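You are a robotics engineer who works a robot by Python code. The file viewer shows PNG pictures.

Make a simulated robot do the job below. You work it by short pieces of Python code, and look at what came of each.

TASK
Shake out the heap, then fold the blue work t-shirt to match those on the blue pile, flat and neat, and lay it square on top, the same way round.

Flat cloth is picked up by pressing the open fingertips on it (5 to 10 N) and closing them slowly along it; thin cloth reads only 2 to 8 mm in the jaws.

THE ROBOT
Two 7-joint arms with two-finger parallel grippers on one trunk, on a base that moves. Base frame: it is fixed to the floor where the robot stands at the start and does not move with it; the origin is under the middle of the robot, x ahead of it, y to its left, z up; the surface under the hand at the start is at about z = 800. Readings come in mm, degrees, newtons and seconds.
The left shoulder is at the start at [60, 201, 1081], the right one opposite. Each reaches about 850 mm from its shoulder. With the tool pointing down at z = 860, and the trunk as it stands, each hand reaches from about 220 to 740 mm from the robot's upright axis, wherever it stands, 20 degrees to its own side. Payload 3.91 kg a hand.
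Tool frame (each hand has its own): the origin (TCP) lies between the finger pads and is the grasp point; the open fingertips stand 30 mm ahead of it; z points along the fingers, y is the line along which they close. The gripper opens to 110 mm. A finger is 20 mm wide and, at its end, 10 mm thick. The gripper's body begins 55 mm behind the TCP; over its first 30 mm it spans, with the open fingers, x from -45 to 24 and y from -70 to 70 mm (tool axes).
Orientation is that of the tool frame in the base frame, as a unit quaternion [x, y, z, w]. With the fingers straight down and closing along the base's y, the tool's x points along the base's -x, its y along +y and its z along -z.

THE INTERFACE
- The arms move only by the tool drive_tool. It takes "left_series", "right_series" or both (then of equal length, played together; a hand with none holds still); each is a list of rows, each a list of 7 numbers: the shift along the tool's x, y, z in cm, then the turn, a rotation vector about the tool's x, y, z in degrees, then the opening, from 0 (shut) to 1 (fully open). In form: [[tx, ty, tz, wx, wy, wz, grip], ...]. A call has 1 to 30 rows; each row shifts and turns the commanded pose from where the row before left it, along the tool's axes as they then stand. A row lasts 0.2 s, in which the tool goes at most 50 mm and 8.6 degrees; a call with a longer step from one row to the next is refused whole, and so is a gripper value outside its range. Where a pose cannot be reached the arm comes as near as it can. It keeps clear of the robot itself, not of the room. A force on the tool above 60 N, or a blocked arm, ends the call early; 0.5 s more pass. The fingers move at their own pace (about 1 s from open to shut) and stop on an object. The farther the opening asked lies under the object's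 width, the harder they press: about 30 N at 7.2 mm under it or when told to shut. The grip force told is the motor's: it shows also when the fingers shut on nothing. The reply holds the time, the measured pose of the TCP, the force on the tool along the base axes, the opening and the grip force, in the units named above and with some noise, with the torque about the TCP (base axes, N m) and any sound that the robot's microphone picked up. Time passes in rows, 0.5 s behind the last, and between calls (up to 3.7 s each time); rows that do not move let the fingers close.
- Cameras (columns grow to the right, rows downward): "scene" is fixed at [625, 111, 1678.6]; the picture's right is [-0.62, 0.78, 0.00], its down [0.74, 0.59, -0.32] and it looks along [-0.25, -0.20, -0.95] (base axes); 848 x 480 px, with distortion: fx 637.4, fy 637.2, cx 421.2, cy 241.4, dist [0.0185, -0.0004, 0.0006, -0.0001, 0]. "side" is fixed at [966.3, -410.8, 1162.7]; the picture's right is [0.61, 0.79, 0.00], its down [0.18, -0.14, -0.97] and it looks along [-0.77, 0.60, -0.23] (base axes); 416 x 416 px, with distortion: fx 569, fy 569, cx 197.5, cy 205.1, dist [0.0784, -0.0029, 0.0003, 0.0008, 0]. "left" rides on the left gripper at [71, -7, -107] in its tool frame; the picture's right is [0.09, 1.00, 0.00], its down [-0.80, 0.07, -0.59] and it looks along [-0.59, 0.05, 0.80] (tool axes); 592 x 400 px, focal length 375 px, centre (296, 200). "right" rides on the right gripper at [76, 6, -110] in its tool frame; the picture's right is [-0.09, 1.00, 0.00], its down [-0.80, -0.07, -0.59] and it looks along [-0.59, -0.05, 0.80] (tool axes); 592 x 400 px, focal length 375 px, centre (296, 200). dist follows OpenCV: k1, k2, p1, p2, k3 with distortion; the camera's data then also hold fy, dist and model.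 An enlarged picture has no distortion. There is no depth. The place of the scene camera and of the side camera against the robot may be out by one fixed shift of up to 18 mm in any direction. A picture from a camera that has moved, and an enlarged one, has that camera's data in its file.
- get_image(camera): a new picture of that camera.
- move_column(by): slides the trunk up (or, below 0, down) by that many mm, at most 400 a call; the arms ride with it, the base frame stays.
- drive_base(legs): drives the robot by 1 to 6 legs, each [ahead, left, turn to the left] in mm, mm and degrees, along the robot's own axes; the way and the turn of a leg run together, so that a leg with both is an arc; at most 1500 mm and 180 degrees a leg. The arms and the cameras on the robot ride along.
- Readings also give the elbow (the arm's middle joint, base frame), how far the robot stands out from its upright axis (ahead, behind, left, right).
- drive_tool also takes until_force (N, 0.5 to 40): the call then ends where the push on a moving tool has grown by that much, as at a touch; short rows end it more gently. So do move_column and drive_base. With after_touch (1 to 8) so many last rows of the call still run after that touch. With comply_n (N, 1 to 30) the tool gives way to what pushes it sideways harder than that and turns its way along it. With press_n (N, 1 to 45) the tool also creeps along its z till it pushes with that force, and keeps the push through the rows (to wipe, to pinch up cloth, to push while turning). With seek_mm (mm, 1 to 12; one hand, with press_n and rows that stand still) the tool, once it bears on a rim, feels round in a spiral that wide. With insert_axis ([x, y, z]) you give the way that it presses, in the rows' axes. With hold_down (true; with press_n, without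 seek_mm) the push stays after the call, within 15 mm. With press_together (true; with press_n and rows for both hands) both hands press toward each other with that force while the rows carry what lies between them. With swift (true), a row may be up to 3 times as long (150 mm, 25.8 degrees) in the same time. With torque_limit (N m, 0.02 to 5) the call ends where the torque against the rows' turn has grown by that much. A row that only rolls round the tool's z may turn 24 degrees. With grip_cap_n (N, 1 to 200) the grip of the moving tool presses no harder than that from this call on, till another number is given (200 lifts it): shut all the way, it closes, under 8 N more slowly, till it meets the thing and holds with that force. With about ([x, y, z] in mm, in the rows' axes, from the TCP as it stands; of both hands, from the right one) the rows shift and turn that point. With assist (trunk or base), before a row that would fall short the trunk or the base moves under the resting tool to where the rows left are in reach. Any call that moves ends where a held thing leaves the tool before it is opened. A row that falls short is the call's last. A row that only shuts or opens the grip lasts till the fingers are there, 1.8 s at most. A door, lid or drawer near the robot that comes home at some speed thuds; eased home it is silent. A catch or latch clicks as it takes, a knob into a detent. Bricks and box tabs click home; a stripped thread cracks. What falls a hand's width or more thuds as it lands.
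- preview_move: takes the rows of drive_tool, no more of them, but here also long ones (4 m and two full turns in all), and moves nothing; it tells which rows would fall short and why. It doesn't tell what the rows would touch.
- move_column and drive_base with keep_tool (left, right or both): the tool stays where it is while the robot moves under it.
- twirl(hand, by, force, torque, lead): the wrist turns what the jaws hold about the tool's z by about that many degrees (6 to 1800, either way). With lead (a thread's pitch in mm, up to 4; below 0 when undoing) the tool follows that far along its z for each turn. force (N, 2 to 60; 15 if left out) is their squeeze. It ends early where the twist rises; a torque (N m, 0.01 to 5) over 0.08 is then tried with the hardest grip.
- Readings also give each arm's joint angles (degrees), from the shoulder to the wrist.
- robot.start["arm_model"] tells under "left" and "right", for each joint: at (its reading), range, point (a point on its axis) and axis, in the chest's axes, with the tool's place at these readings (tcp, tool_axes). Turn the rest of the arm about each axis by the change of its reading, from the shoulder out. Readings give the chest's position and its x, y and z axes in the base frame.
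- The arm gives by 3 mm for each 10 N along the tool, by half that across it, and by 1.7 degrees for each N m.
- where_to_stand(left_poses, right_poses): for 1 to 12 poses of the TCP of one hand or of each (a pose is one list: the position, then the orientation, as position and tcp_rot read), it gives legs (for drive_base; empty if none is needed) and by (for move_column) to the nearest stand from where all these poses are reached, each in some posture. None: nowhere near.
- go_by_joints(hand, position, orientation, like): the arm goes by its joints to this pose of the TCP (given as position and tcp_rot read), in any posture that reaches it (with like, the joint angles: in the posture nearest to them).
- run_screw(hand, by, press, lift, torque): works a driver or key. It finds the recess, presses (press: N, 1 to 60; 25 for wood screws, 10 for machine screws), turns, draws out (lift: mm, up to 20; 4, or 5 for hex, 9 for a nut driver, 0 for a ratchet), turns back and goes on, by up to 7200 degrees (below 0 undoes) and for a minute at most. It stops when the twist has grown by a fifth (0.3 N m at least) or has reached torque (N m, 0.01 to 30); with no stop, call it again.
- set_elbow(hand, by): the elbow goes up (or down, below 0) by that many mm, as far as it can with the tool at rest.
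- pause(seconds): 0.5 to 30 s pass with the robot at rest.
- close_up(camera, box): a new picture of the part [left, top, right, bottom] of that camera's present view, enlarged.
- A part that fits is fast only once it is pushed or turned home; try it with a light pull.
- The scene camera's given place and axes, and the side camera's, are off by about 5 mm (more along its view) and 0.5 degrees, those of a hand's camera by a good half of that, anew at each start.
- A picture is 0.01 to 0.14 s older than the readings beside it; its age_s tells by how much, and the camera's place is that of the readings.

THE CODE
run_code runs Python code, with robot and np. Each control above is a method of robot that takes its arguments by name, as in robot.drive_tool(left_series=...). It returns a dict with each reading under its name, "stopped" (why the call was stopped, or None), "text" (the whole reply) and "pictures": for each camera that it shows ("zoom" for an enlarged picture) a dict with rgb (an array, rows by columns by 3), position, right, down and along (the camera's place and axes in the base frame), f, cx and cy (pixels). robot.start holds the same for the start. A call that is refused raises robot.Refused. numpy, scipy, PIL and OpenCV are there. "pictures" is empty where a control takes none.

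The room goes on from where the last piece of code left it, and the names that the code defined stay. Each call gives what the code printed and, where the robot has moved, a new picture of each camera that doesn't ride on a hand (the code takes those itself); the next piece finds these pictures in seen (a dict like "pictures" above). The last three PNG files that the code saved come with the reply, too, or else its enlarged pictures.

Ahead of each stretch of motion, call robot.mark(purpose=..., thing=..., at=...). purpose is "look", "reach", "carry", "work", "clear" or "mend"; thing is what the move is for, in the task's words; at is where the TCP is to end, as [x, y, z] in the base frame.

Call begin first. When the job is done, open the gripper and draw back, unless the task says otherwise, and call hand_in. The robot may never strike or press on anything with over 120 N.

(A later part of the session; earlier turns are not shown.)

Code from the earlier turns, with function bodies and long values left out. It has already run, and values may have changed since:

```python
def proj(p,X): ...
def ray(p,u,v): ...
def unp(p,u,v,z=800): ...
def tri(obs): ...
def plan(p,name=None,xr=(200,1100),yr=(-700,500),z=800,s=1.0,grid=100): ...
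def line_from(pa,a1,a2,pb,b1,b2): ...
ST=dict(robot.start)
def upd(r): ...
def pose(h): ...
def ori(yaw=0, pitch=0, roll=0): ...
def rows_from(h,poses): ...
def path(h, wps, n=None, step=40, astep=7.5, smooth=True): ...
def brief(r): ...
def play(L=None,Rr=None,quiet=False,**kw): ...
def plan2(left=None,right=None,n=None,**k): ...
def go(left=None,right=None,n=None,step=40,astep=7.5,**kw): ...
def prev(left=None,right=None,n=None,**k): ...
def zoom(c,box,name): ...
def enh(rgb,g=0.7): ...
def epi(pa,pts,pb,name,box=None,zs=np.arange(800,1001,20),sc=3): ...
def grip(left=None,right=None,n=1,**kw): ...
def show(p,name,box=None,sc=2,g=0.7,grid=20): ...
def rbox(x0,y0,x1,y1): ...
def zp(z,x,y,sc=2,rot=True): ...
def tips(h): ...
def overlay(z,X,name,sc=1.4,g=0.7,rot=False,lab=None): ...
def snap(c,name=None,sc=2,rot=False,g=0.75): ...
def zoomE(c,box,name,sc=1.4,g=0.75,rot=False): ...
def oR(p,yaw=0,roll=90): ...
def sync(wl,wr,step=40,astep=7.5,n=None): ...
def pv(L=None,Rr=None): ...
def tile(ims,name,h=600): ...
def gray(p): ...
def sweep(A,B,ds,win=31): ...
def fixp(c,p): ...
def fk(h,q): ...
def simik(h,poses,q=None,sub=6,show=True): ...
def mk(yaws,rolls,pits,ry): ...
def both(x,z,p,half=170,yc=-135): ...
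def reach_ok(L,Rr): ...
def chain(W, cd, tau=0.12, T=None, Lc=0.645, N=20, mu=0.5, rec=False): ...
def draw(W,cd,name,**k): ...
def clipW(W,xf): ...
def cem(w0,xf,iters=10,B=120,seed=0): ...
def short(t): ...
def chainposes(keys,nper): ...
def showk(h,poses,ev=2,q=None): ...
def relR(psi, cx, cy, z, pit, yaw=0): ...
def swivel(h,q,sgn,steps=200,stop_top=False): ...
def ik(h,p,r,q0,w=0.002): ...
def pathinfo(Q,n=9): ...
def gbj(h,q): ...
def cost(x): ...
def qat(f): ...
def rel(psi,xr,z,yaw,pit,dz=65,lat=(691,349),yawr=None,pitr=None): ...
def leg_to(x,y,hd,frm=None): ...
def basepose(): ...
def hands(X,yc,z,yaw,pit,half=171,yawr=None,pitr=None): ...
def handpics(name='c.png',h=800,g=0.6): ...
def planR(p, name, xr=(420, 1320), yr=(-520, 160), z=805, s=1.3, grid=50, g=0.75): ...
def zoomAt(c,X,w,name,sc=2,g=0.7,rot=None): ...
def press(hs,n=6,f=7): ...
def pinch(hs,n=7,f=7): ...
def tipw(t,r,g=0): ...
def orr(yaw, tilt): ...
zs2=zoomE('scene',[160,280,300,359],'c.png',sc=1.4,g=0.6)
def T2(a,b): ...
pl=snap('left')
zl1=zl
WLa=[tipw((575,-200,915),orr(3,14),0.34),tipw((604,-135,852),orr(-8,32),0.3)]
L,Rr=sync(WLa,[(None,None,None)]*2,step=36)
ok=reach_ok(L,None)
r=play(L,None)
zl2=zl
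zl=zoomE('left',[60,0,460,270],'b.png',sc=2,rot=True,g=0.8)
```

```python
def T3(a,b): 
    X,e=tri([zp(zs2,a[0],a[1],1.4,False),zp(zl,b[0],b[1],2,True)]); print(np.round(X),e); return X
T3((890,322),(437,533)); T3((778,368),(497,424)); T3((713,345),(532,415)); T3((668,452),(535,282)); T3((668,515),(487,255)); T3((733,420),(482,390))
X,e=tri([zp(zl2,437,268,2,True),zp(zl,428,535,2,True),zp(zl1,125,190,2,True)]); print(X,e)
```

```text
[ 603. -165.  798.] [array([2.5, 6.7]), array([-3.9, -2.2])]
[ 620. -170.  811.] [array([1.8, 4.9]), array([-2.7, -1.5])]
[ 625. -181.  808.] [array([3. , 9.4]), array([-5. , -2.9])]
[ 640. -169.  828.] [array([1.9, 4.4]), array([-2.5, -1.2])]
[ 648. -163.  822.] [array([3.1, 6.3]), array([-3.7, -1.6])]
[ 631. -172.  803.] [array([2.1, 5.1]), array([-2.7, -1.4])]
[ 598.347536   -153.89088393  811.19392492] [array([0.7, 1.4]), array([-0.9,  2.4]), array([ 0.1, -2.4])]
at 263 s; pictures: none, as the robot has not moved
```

```python
for z in (808,815,825):
    print(z,[np.round(unp(*zp(zl,*v),z=z)[:2]).astype(int).tolist() for v in [(428,535),(420,380),(497,424),(532,415),(640,660),(487,255)]])
r_=orr(-8,32); t=np.array([607,-166,822.]); g=36
pts=[t+r_.apply([sx,sy*(g/2+th),0]) for sy in(-1,1) for sx in(-10,10) for th in (0,10)]
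print(np.round(pts))
overlay(zl,pts,'a.png',sc=2,rot=True,g=0.8)
```

```text
808 [[599, -155], [627, -155], [622, -171], [626, -179], [583, -197], [660, -171]]
815 [[596, -151], [623, -151], [618, -166], [621, -174], [581, -191], [654, -166]]
825 [[592, -145], [617, -145], [612, -159], [615, -166], [577, -183], [646, -159]]
[[ 614. -182.  832.]
 [ 613. -191.  837.]
 [ 595. -180.  831.]
 [ 593. -188.  836.]
 [ 619. -152.  813.]
 [ 621. -144.  808.]
 [ 600. -150.  812.]
 [ 601. -141.  807.]]
at 263 s; pictures: a.png
```

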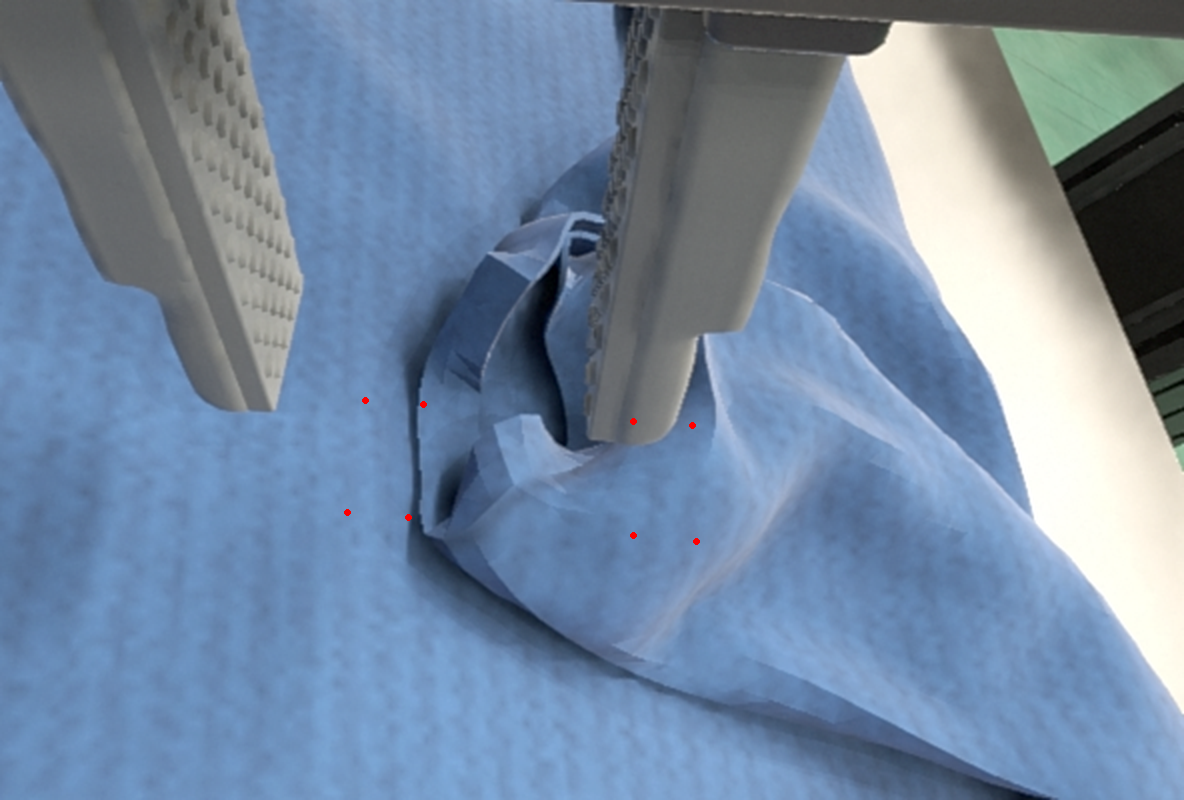

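```python
WLa=[tipw((606,-160,836),orr(-8,22),0.34),tipw((606,-168,813.5),orr(-8,15),0.34)]
L,Rr=sync(WLa,[(None,None,None)]*2,step=16,astep=5); print(len(L))
r=play(L,None)
zl=zoomE('left',[120,0,460,230],'a.png',sc=2,rot=True,g=0.8)
```

```text
4
t 264.1 stop=None
 left p=[ 605.7 -159.9  842.5] z=[-0.   -0.26 -0.97] y=[ 0.14  0.96 -0.26] F=[-0.3, 0.2, 0.1] gap=37.0 j=[43, 66, 44, 90, -70, 72, -65] el=[446.0, -325.0, 1201.0]
 right p=[1083.2  -44.4 1013.6] z=[-0.01  0.25 -0.97] y=[-0.   -0.97 -0.25] F=[0.5, -0.6, -0.1] gap=42.3 j=[8, 39, 17, 92, -46, 45, -56] el=[1211.0, -330.0, 1379.0]
at 264 s; pictures: scene, side, a.png
```

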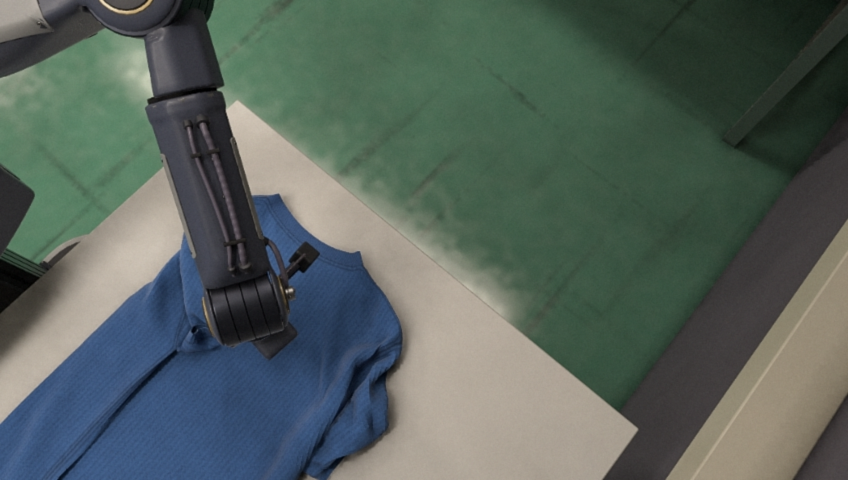

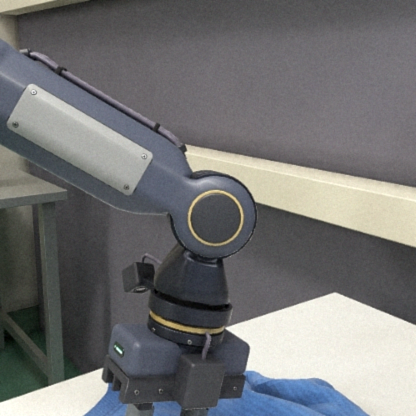

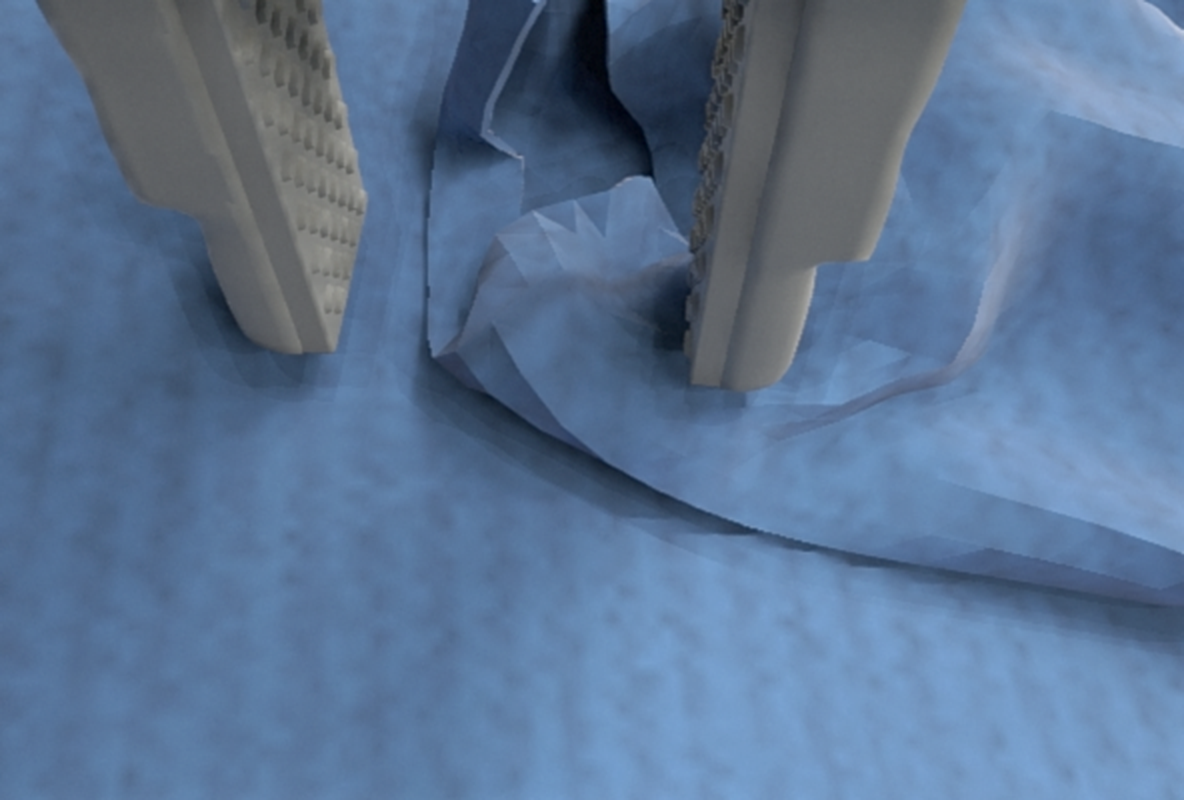

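```python
L,Rr=sync([tipw((605.5,-169,811.3),orr(-8,15),0)],[(None,None,None)],n=6); L=L+[L[-1]]*2
r=play(L,None)
zl=zoomE('left',[120,0,460,230],'a.png',sc=2,rot=True,g=0.8)
```

```text
t 273.0 stop=None
 left p=[ 605.7 -160.9  840.3] z=[-0.   -0.26 -0.97] y=[ 0.14  0.96 -0.26] F=[-0.5, 0.0, 0.5] gap=2.2 j=[43, 66, 44, 90, -70, 71, -65] el=[446.0, -324.0, 1200.0]
 right p=[1083.2  -44.4 1013.5] z=[-0.01  0.25 -0.97] y=[-0.   -0.97 -0.25] F=[0.1, -0.6, -0.1] gap=42.3 j=[8, 39, 17, 92, -46, 45, -56] el=[1211.0, -330.0, 1379.0]
at 273 s; pictures: scene, side, a.png
```

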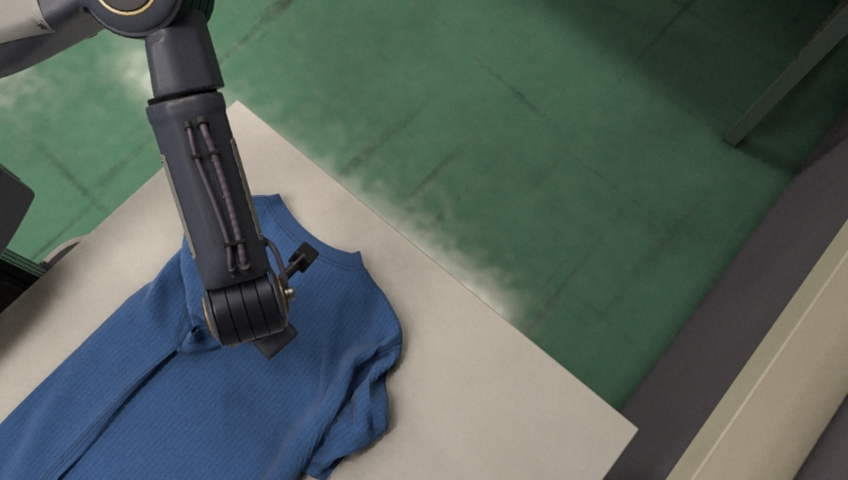

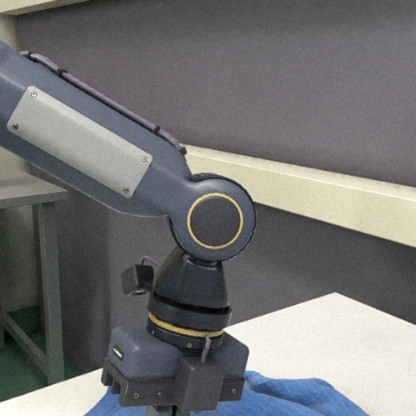

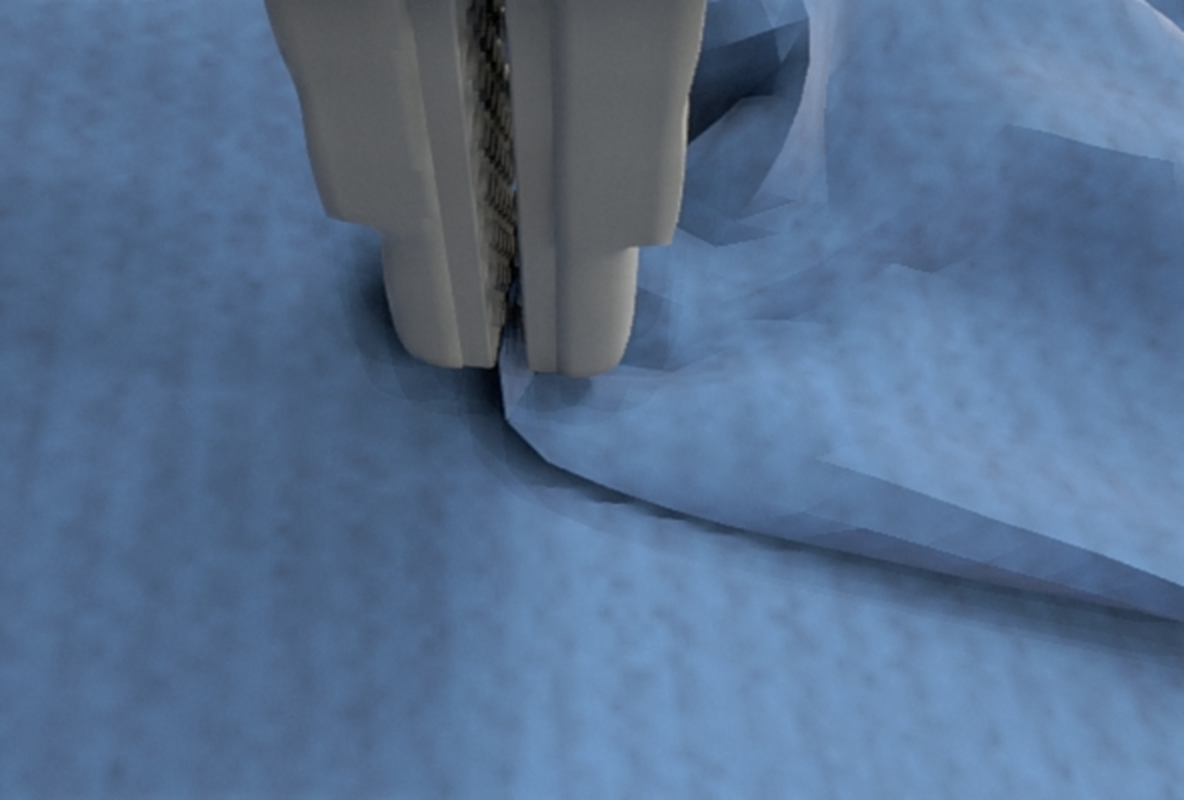

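```python
robot.mark(purpose='work',thing='blue work t-shirt',at=[594,-90,858])
WLa=[tipw((603,-155,832),orr(-10,20)),tipw((597,-125,840),orr(-15,26)),tipw((592,-104,834),orr(-20,30))]
L,Rr=sync(WLa,[(None,None,None)]*3,step=16,astep=5); print(len(L)); ok=reach_ok(L,None); print(ok); assert ok[0]
r=play(L,None)
ps=snap('scene'); planR(ps,'a.png',xr=(400,950),yr=(-460,100),z=812,s=1.9,grid=25)
snap('left','b.png',sc=2,rot=True,g=0.8)
```

```text
6
(True, 'every row is in reach')
t 274.7 stop=None
 left p=[592.  -89.5 860.2] z=[ 0.   -0.5  -0.87] y=[ 0.34  0.82 -0.47] F=[-0.2, 0.0, 0.0] gap=2.0 j=[30, 77, 43, 55, -61, 96, -94] el=[507.0, -266.0, 1159.0]
 right p=[1083.3  -44.4 1013.4] z=[-0.01  0.25 -0.97] y=[-0.   -0.97 -0.25] F=[0.2, -0.5, -0.2] gap=42.3 j=[8, 39, 17, 92, -46, 45, -56] el=[1211.0, -330.0, 1380.0]
at 275 s; pictures: scene, side, a.png, b.png
```

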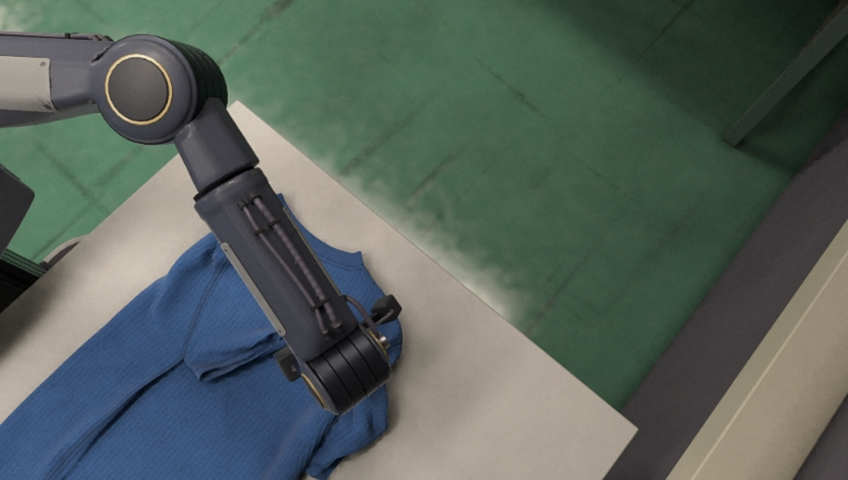

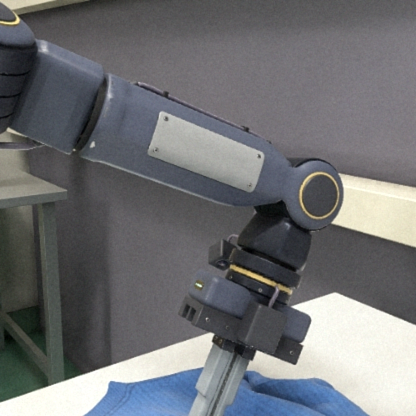

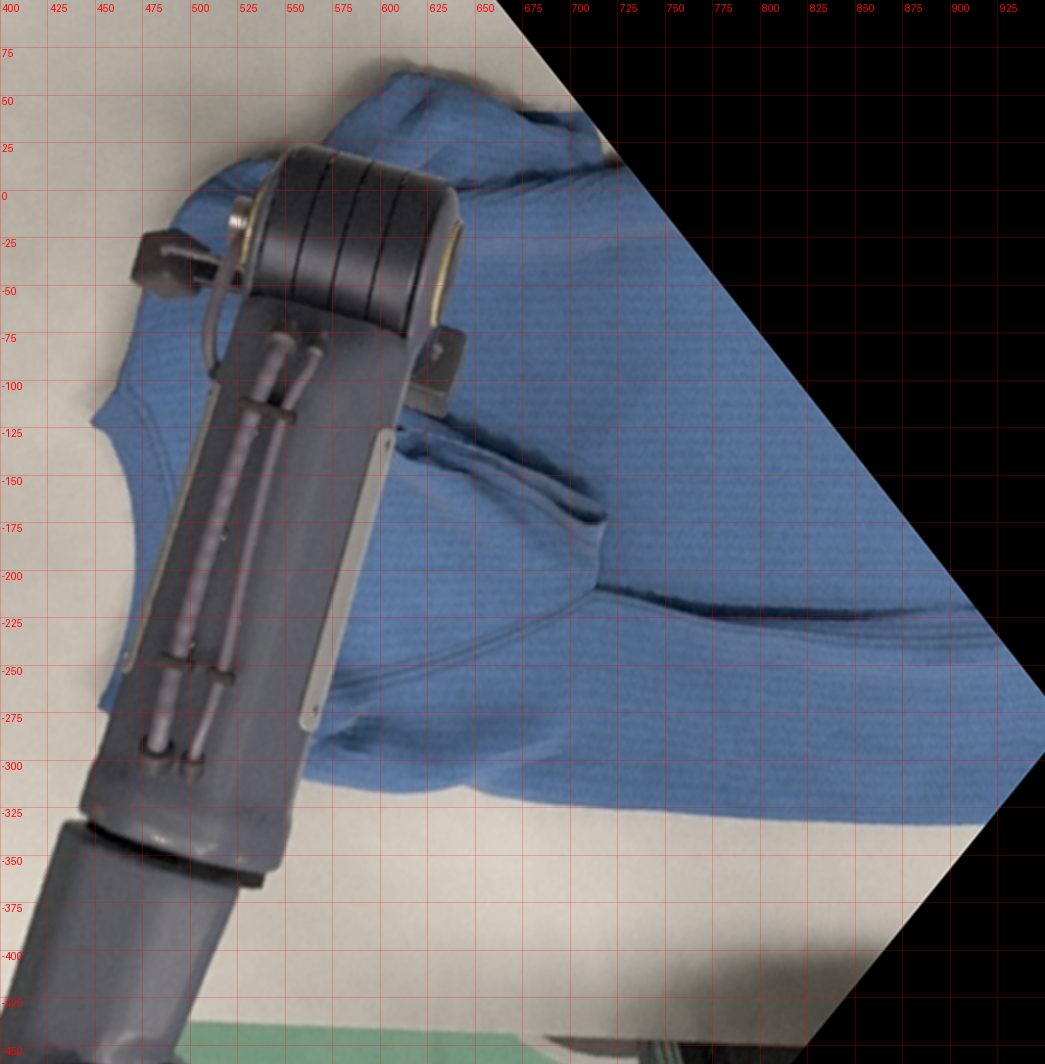

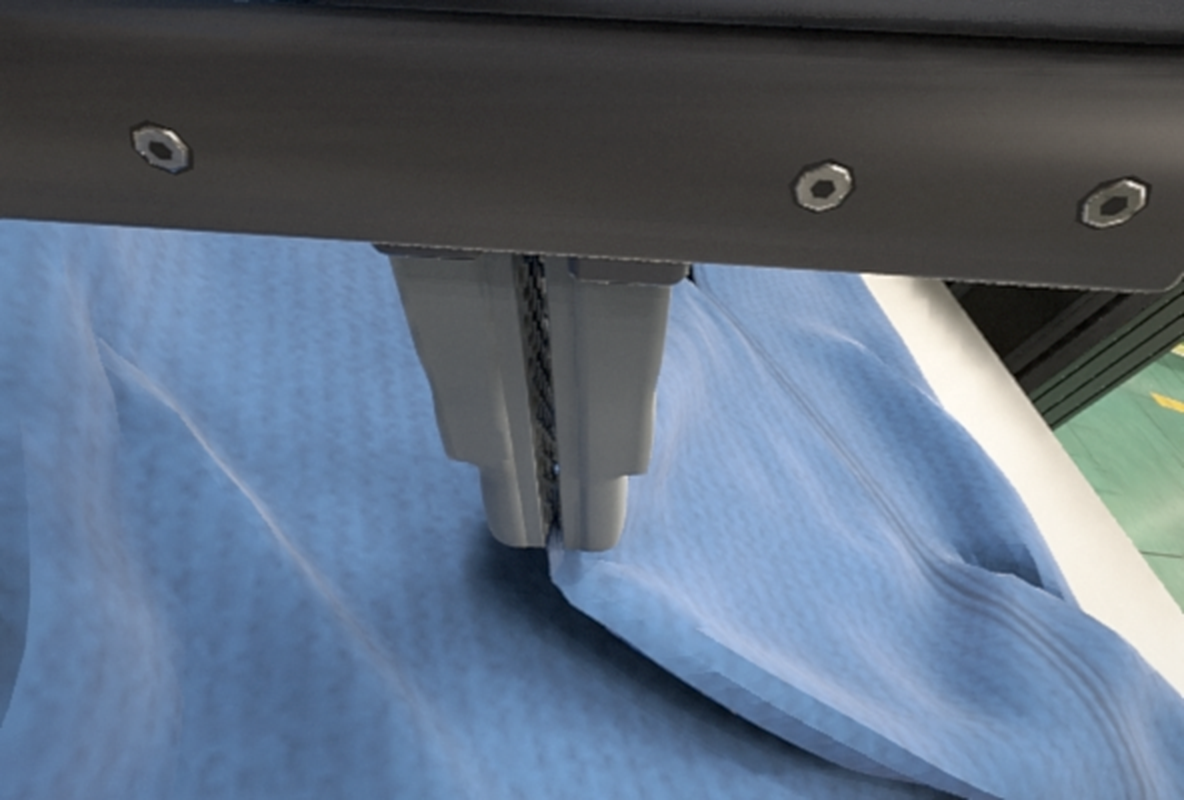

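```python
WLa=[tipw((594,-118,836),orr(-22,33)),tipw((594,-126,820),orr(-24,36))]
L,Rr=sync(WLa,[(None,None,None)]*2,step=12,astep=5); print(len(L)); ok=reach_ok(L,None); print(ok); assert ok[0]
r=play(L,None)
ps=snap('scene'); planR(ps,'a.png',xr=(400,950),yr=(-460,100),z=812,s=1.9,grid=25)
snap('left','b.png',sc=2,rot=True,g=0.8)
```

```text
3
(True, 'every row is in reach')
t 276.0 stop=None
 left p=[ 593.9 -108.   844. ] z=[-0.   -0.59 -0.81] y=[ 0.41  0.74 -0.54] F=[-0.5, 0.1, 0.5] gap=2.0 j=[31, 80, 43, 53, -62, 101, -98] el=[512.0, -262.0, 1139.0]
 right p=[1083.3  -44.4 1013.4] z=[-0.01  0.25 -0.97] y=[-0.   -0.97 -0.25] F=[0.0, -0.6, -0.2] gap=42.3 j=[8, 39, 17, 92, -46, 45, -56] el=[1211.0, -330.0, 1380.0]
at 276 s; pictures: scene, side, a.png, b.png
```

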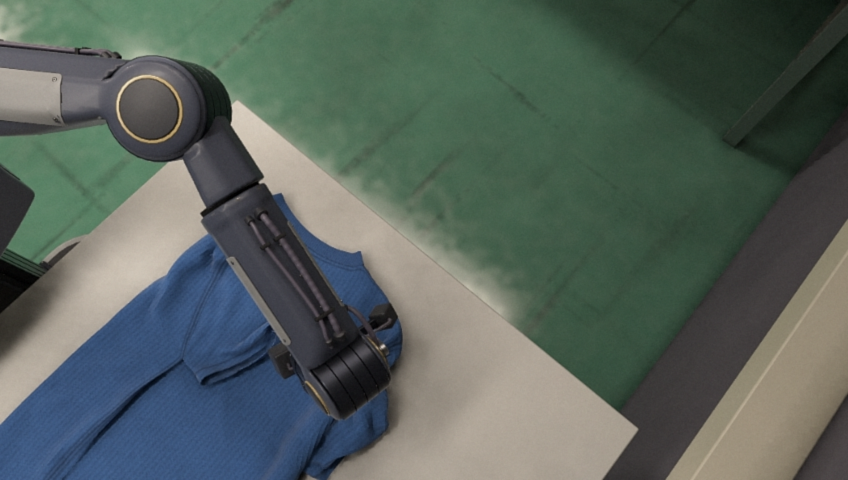

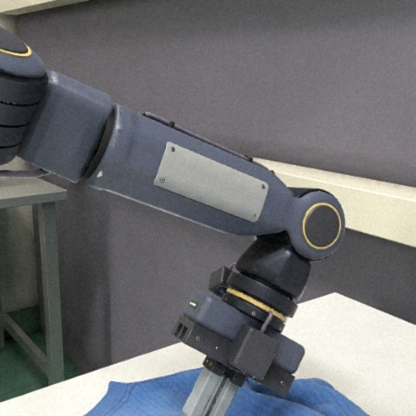

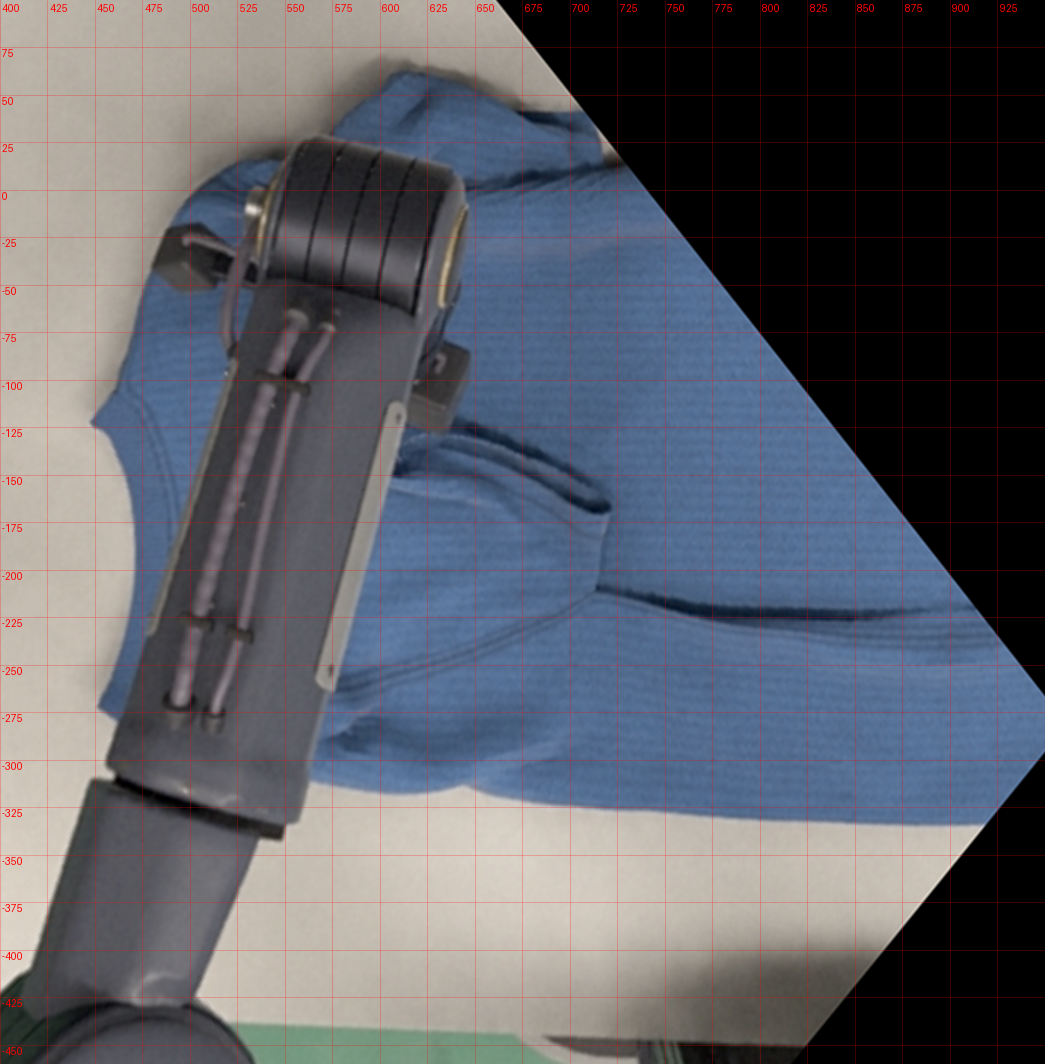

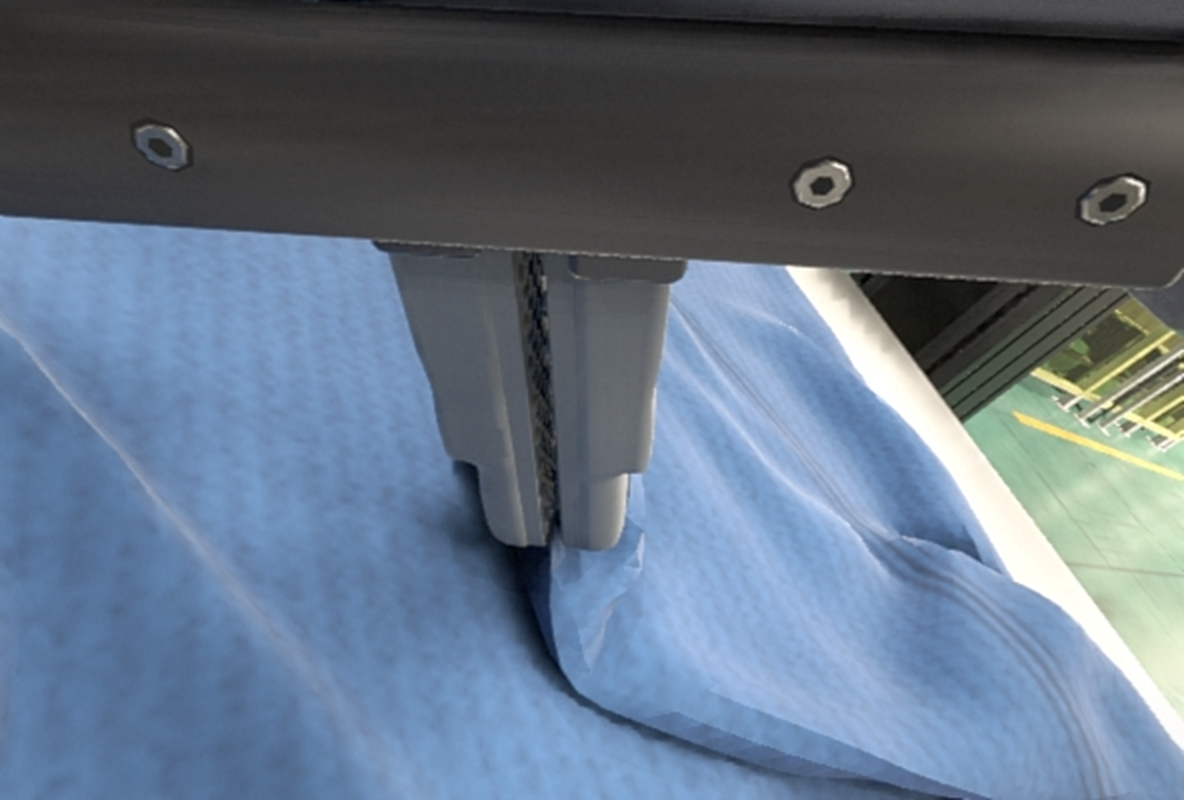

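```python
L,Rr=sync([tipw((592,-105,818),orr(-22,37))],[(None,None,None)],n=2); r=play(L,None,quiet=True)
robot.mark(purpose='clear',thing='blue work t-shirt',at=[690,-70,975])
grip(left=0.17)
WLa=[tipw((594,-85,845),orr(-20,30),0.22),tipw((630,-70,905),orr(-5,12),0.3),tipw((690,-55,945),orr(20,-12),0.38)]
L,Rr=sync(WLa,[(None,None,None)]*3,step=36); print(len(L)); ok=reach_ok(L,None); print(ok); assert ok[0]
r=play(L,None)
ps=snap('scene'); planR(ps,'a.png',xr=(400,950),yr=(-460,100),z=812,s=1.9,grid=25)
pl=snap('left','b.png',sc=2,rot=True,g=0.8)
zs=zoomE('scene',[260,300,500,480],'c.png',sc=1.5,g=0.6)
```

```text
t 277.8 stop=None
 left p=[592.  -87.2 842.3] z=[-0.  -0.6 -0.8] y=[ 0.37  0.74 -0.56] F=[-0.5, 0.1, 0.1] gap=19.0 j=[27, 84, 42, 43, -62, 104, -101] el=[534.0, -250.0, 1127.0]
 right p=[1083.4  -44.3 1013.4] z=[-0.01  0.25 -0.97] y=[-0.   -0.97 -0.25] F=[0.0, -0.7, -0.4] gap=42.3 j=[8, 39, 17, 92, -46, 45, -56] el=[1211.0, -330.0, 1380.0]
9
(True, 'every row is in reach')
t 281.1 stop=None
 left p=[690.1 -60.9 974.4] z=[ 0.    0.2  -0.98] y=[-0.34  0.92  0.19] F=[-0.2, 0.6, 0.2] gap=42.0 j=[30, 52, 48, 94, -72, 59, -24] el=[495.0, -319.0, 1295.0]
 right p=[1083.5  -44.4 1013.4] z=[-0.01  0.25 -0.97] y=[-0.   -0.97 -0.25] F=[-0.1, -0.7, -0.4] gap=42.3 j=[8, 39, 17, 92, -46, 45, -56] el=[1211.0, -329.9, 1379.0]
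at 281 s; pictures: scene, side, a.png, b.png, c.png
```

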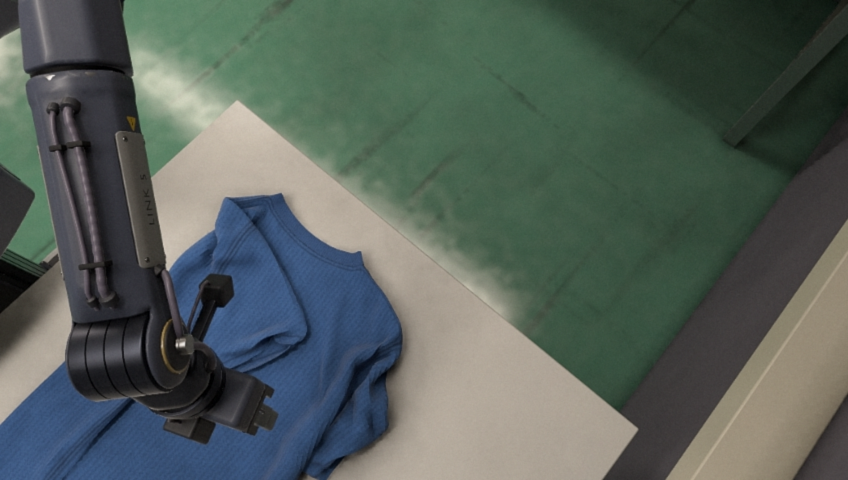

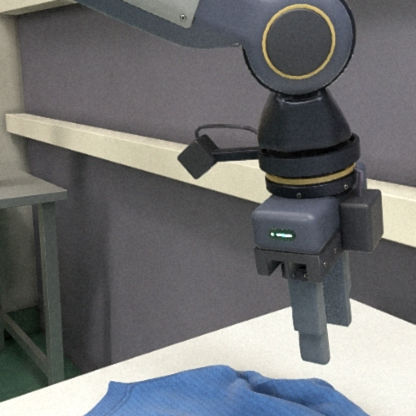

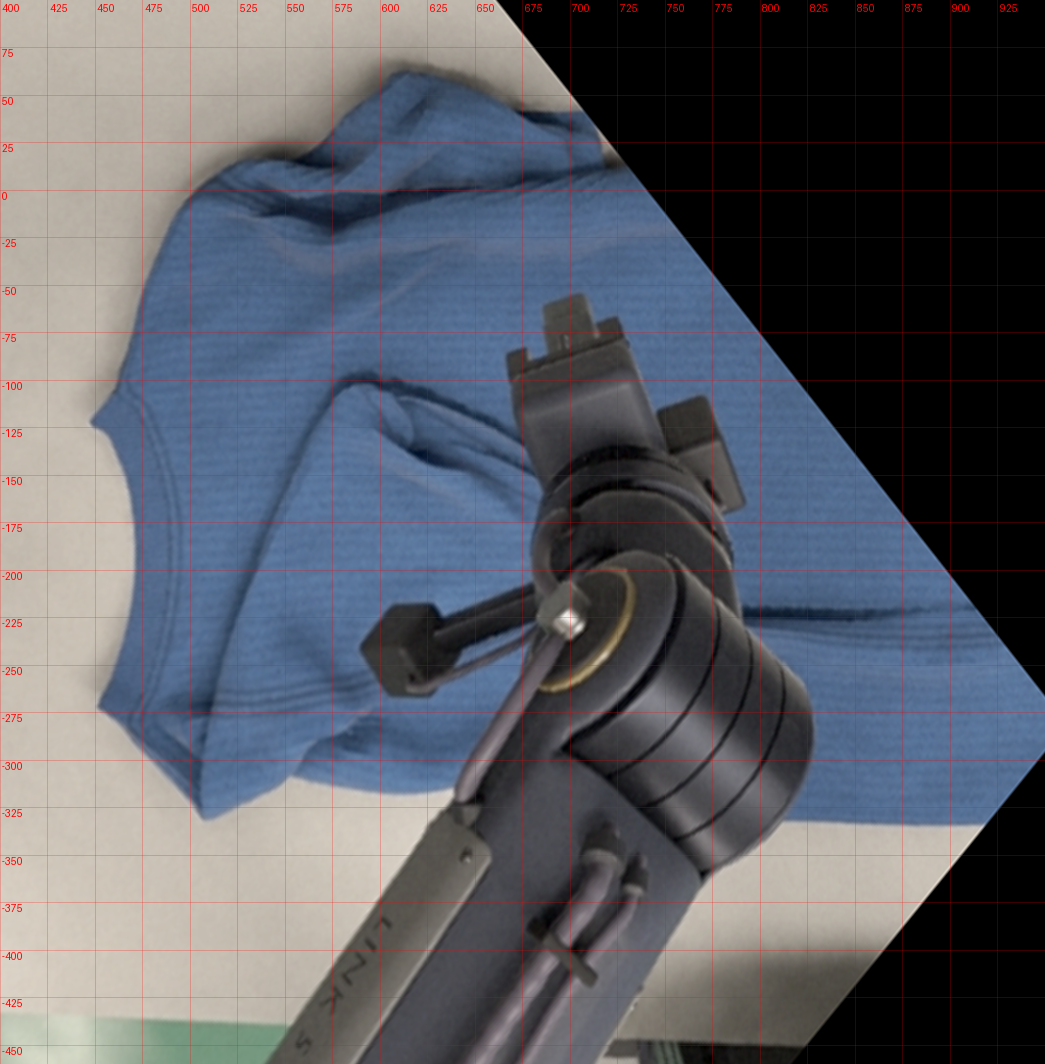

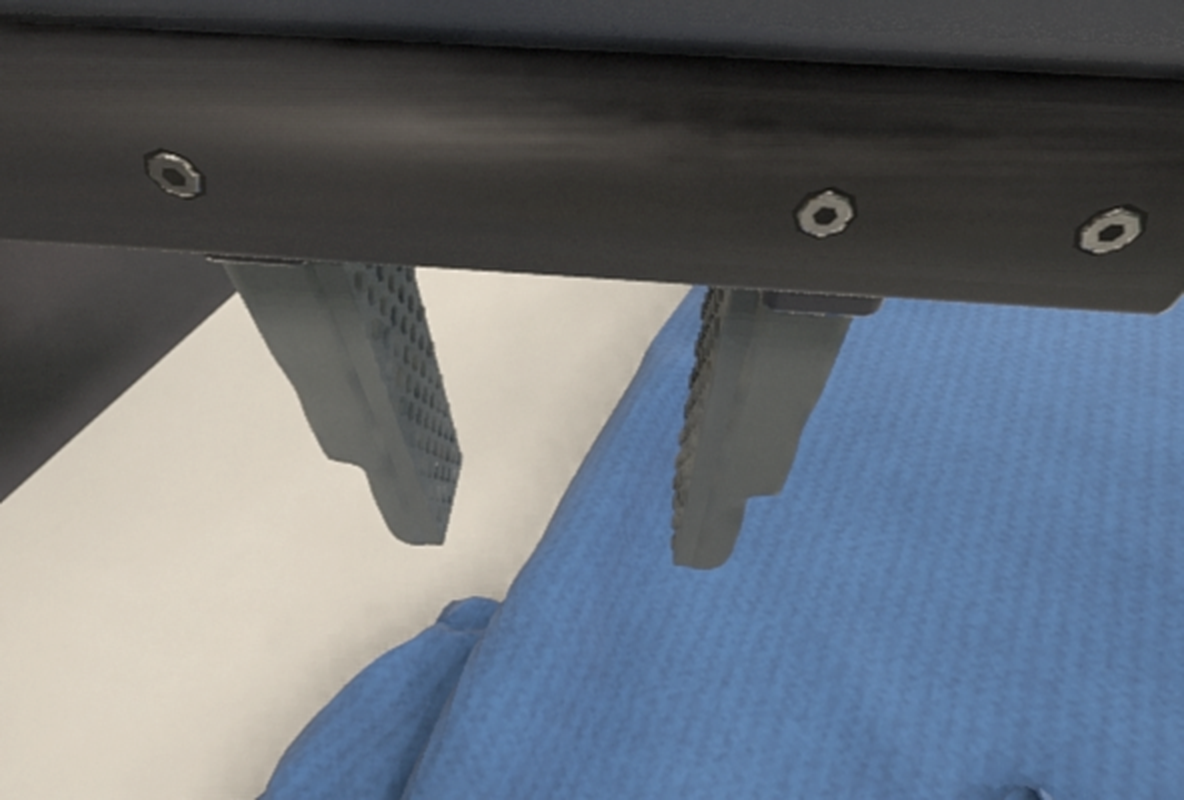

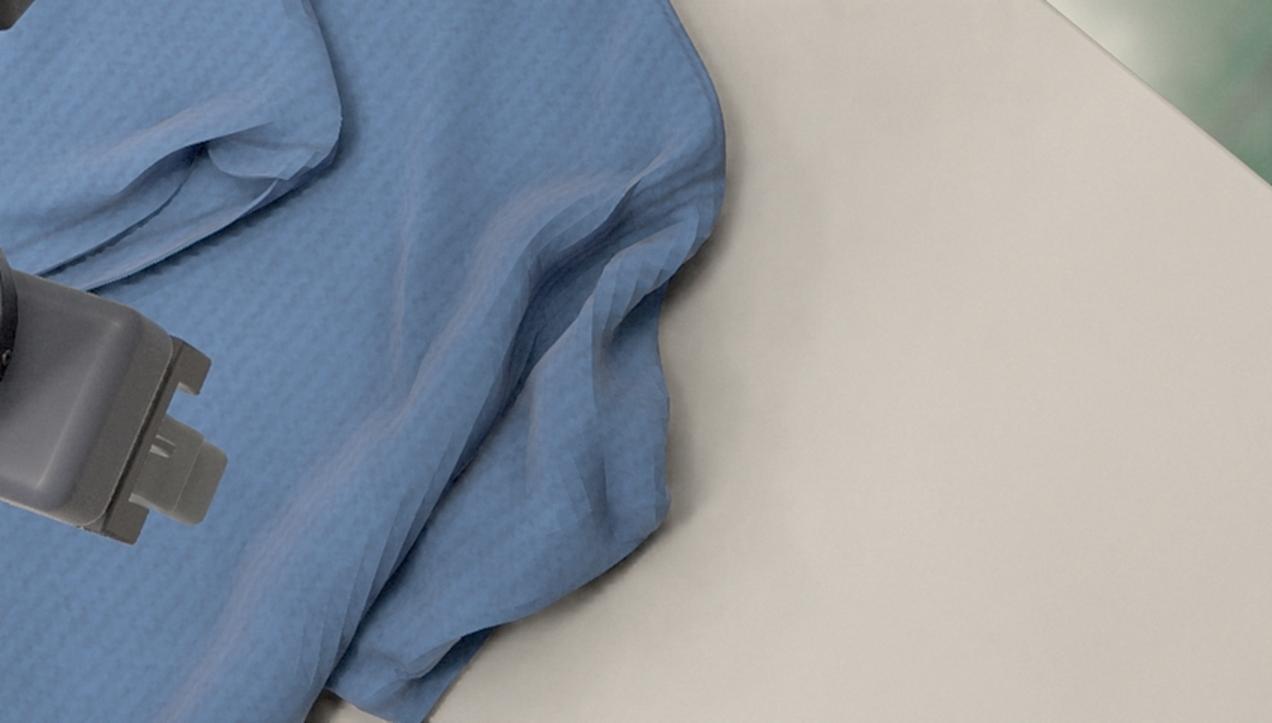

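```python
print(robot.start['arm_model']['left']['range'])
WLa=[tipw((705,10,915),orr(-35,-6),0.38),tipw((712,36,872),orr(-88,0),0.38)]
WRa=[tipw((1082,0,925),orr(180,-7),0.38),tipw((1081,16,868),orr(180,0),0.38)]
L,Rr=sync(WLa,WRa,step=36,astep=8); print(len(L)); ok=reach_ok(L,Rr); print(ok); showk('left',L); showk('right',Rr,ev=4)
WLb=[tipw((705,10,915),orr(55,-6),0.38),tipw((712,36,872),orr(92,0),0.38)]
L2,Rr2=sync(WLb,WRa,step=36,astep=8); print(len(L2)); ok=reach_ok(L2,Rr2); print(ok); showk('left',L2);
```

```text
[[-129.0, 129.0], [-84.0, 118.0], [-147.0, 147.0], [2.0, 152.0], [-164.0, 164.0], [-115.0, 115.0], [-172.0, 172.0]]
14
(True, 'every row is in reach')
[ 29  56  49  88 -72  62 -42] el [-395  302 1273] tcp [-200  561  966]
[ 27  60  49  81 -72  66 -60] el [-386  318 1254] tcp [-196  580  958]
[ 25  65  50  75 -72  69 -78] el [-374  333 1235] tcp [-192  599  950]
[ 23  68  50  68 -73  72 -96] el [-362  345 1218] tcp [-189  613  939]
[  22   72   51   64  -73   74 -114] el [-353  353 1201] tcp [-187  622  927]
[  20   75   52   58  -74   76 -132] el [-342  362 1186] tcp [-185  630  914]
[  18   78   52   52  -74   78 -150] el [-327  370 1171] tcp [-183  639  902]
[  8  47  17  83 -45  49 -59] el [ 310  309 1346] tcp [188 581 981]
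[  8  55  17  74 -43  54 -63] el [ 302  337 1310] tcp [187 602 948]
[  9  62  17  66 -42  58 -66] el [ 294  358 1275] tcp [187 613 915]
10
(True, 'every row is in reach')
[ 25  57  45  85 -70  62 -13] el [-381  310 1276] tcp [-198  570  962]
[ 21  62  43  75 -67  65  -4] el [-361  332 1257] tcp [-192  598  950]
[ 18  66  41  67 -65  68   6] el [-343  348 1240] tcp [-188  616  935]
[ 16  70  39  60 -63  69  17] el [-327  361 1224] tcp [-185  627  919]
[ 14  74  37  52 -60  72  27] el [-310  371 1205] tcp [-183  639  902]
at 281 s; pictures: scene, side
```

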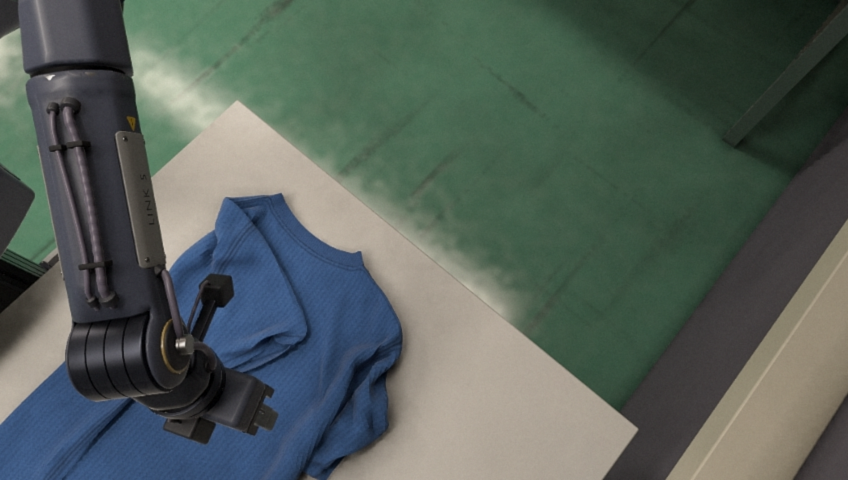

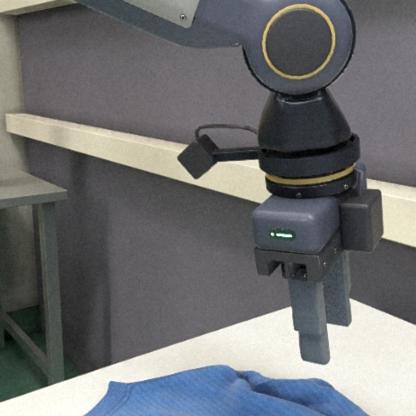

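```python
robot.mark(purpose='reach',thing='blue work t-shirt',at=[712,36,832])
r=play(L,Rr)
pl=snap('left','a.png',sc=2,rot=True,g=0.7); pr=snap('right','b.png',sc=2,rot=True,g=0.7)
zd=zoomE('side',[250,330,416,416],'c.png',sc=2)
```

```text
t 284.5 stop=None
 left p=[711.6  35.8 901.6] z=[-0.01 -0.   -1.  ] y=[ 1.    0.03 -0.01] F=[-0.3, 0.5, 0.5] gap=42.0 j=[19, 78, 52, 53, -74, 78, -150] el=[567.0, -235.0, 1174.0]
 right p=[1081.    15.7  898.4] z=[ 0.  0. -1.] y=[ 0. -1.  0.] F=[0.2, -0.5, 0.1] gap=42.3 j=[8, 65, 16, 62, -41, 60, -68] el=[1184.0, -239.0, 1260.0]
at 284 s; pictures: scene, side, a.png, b.png, c.png
```

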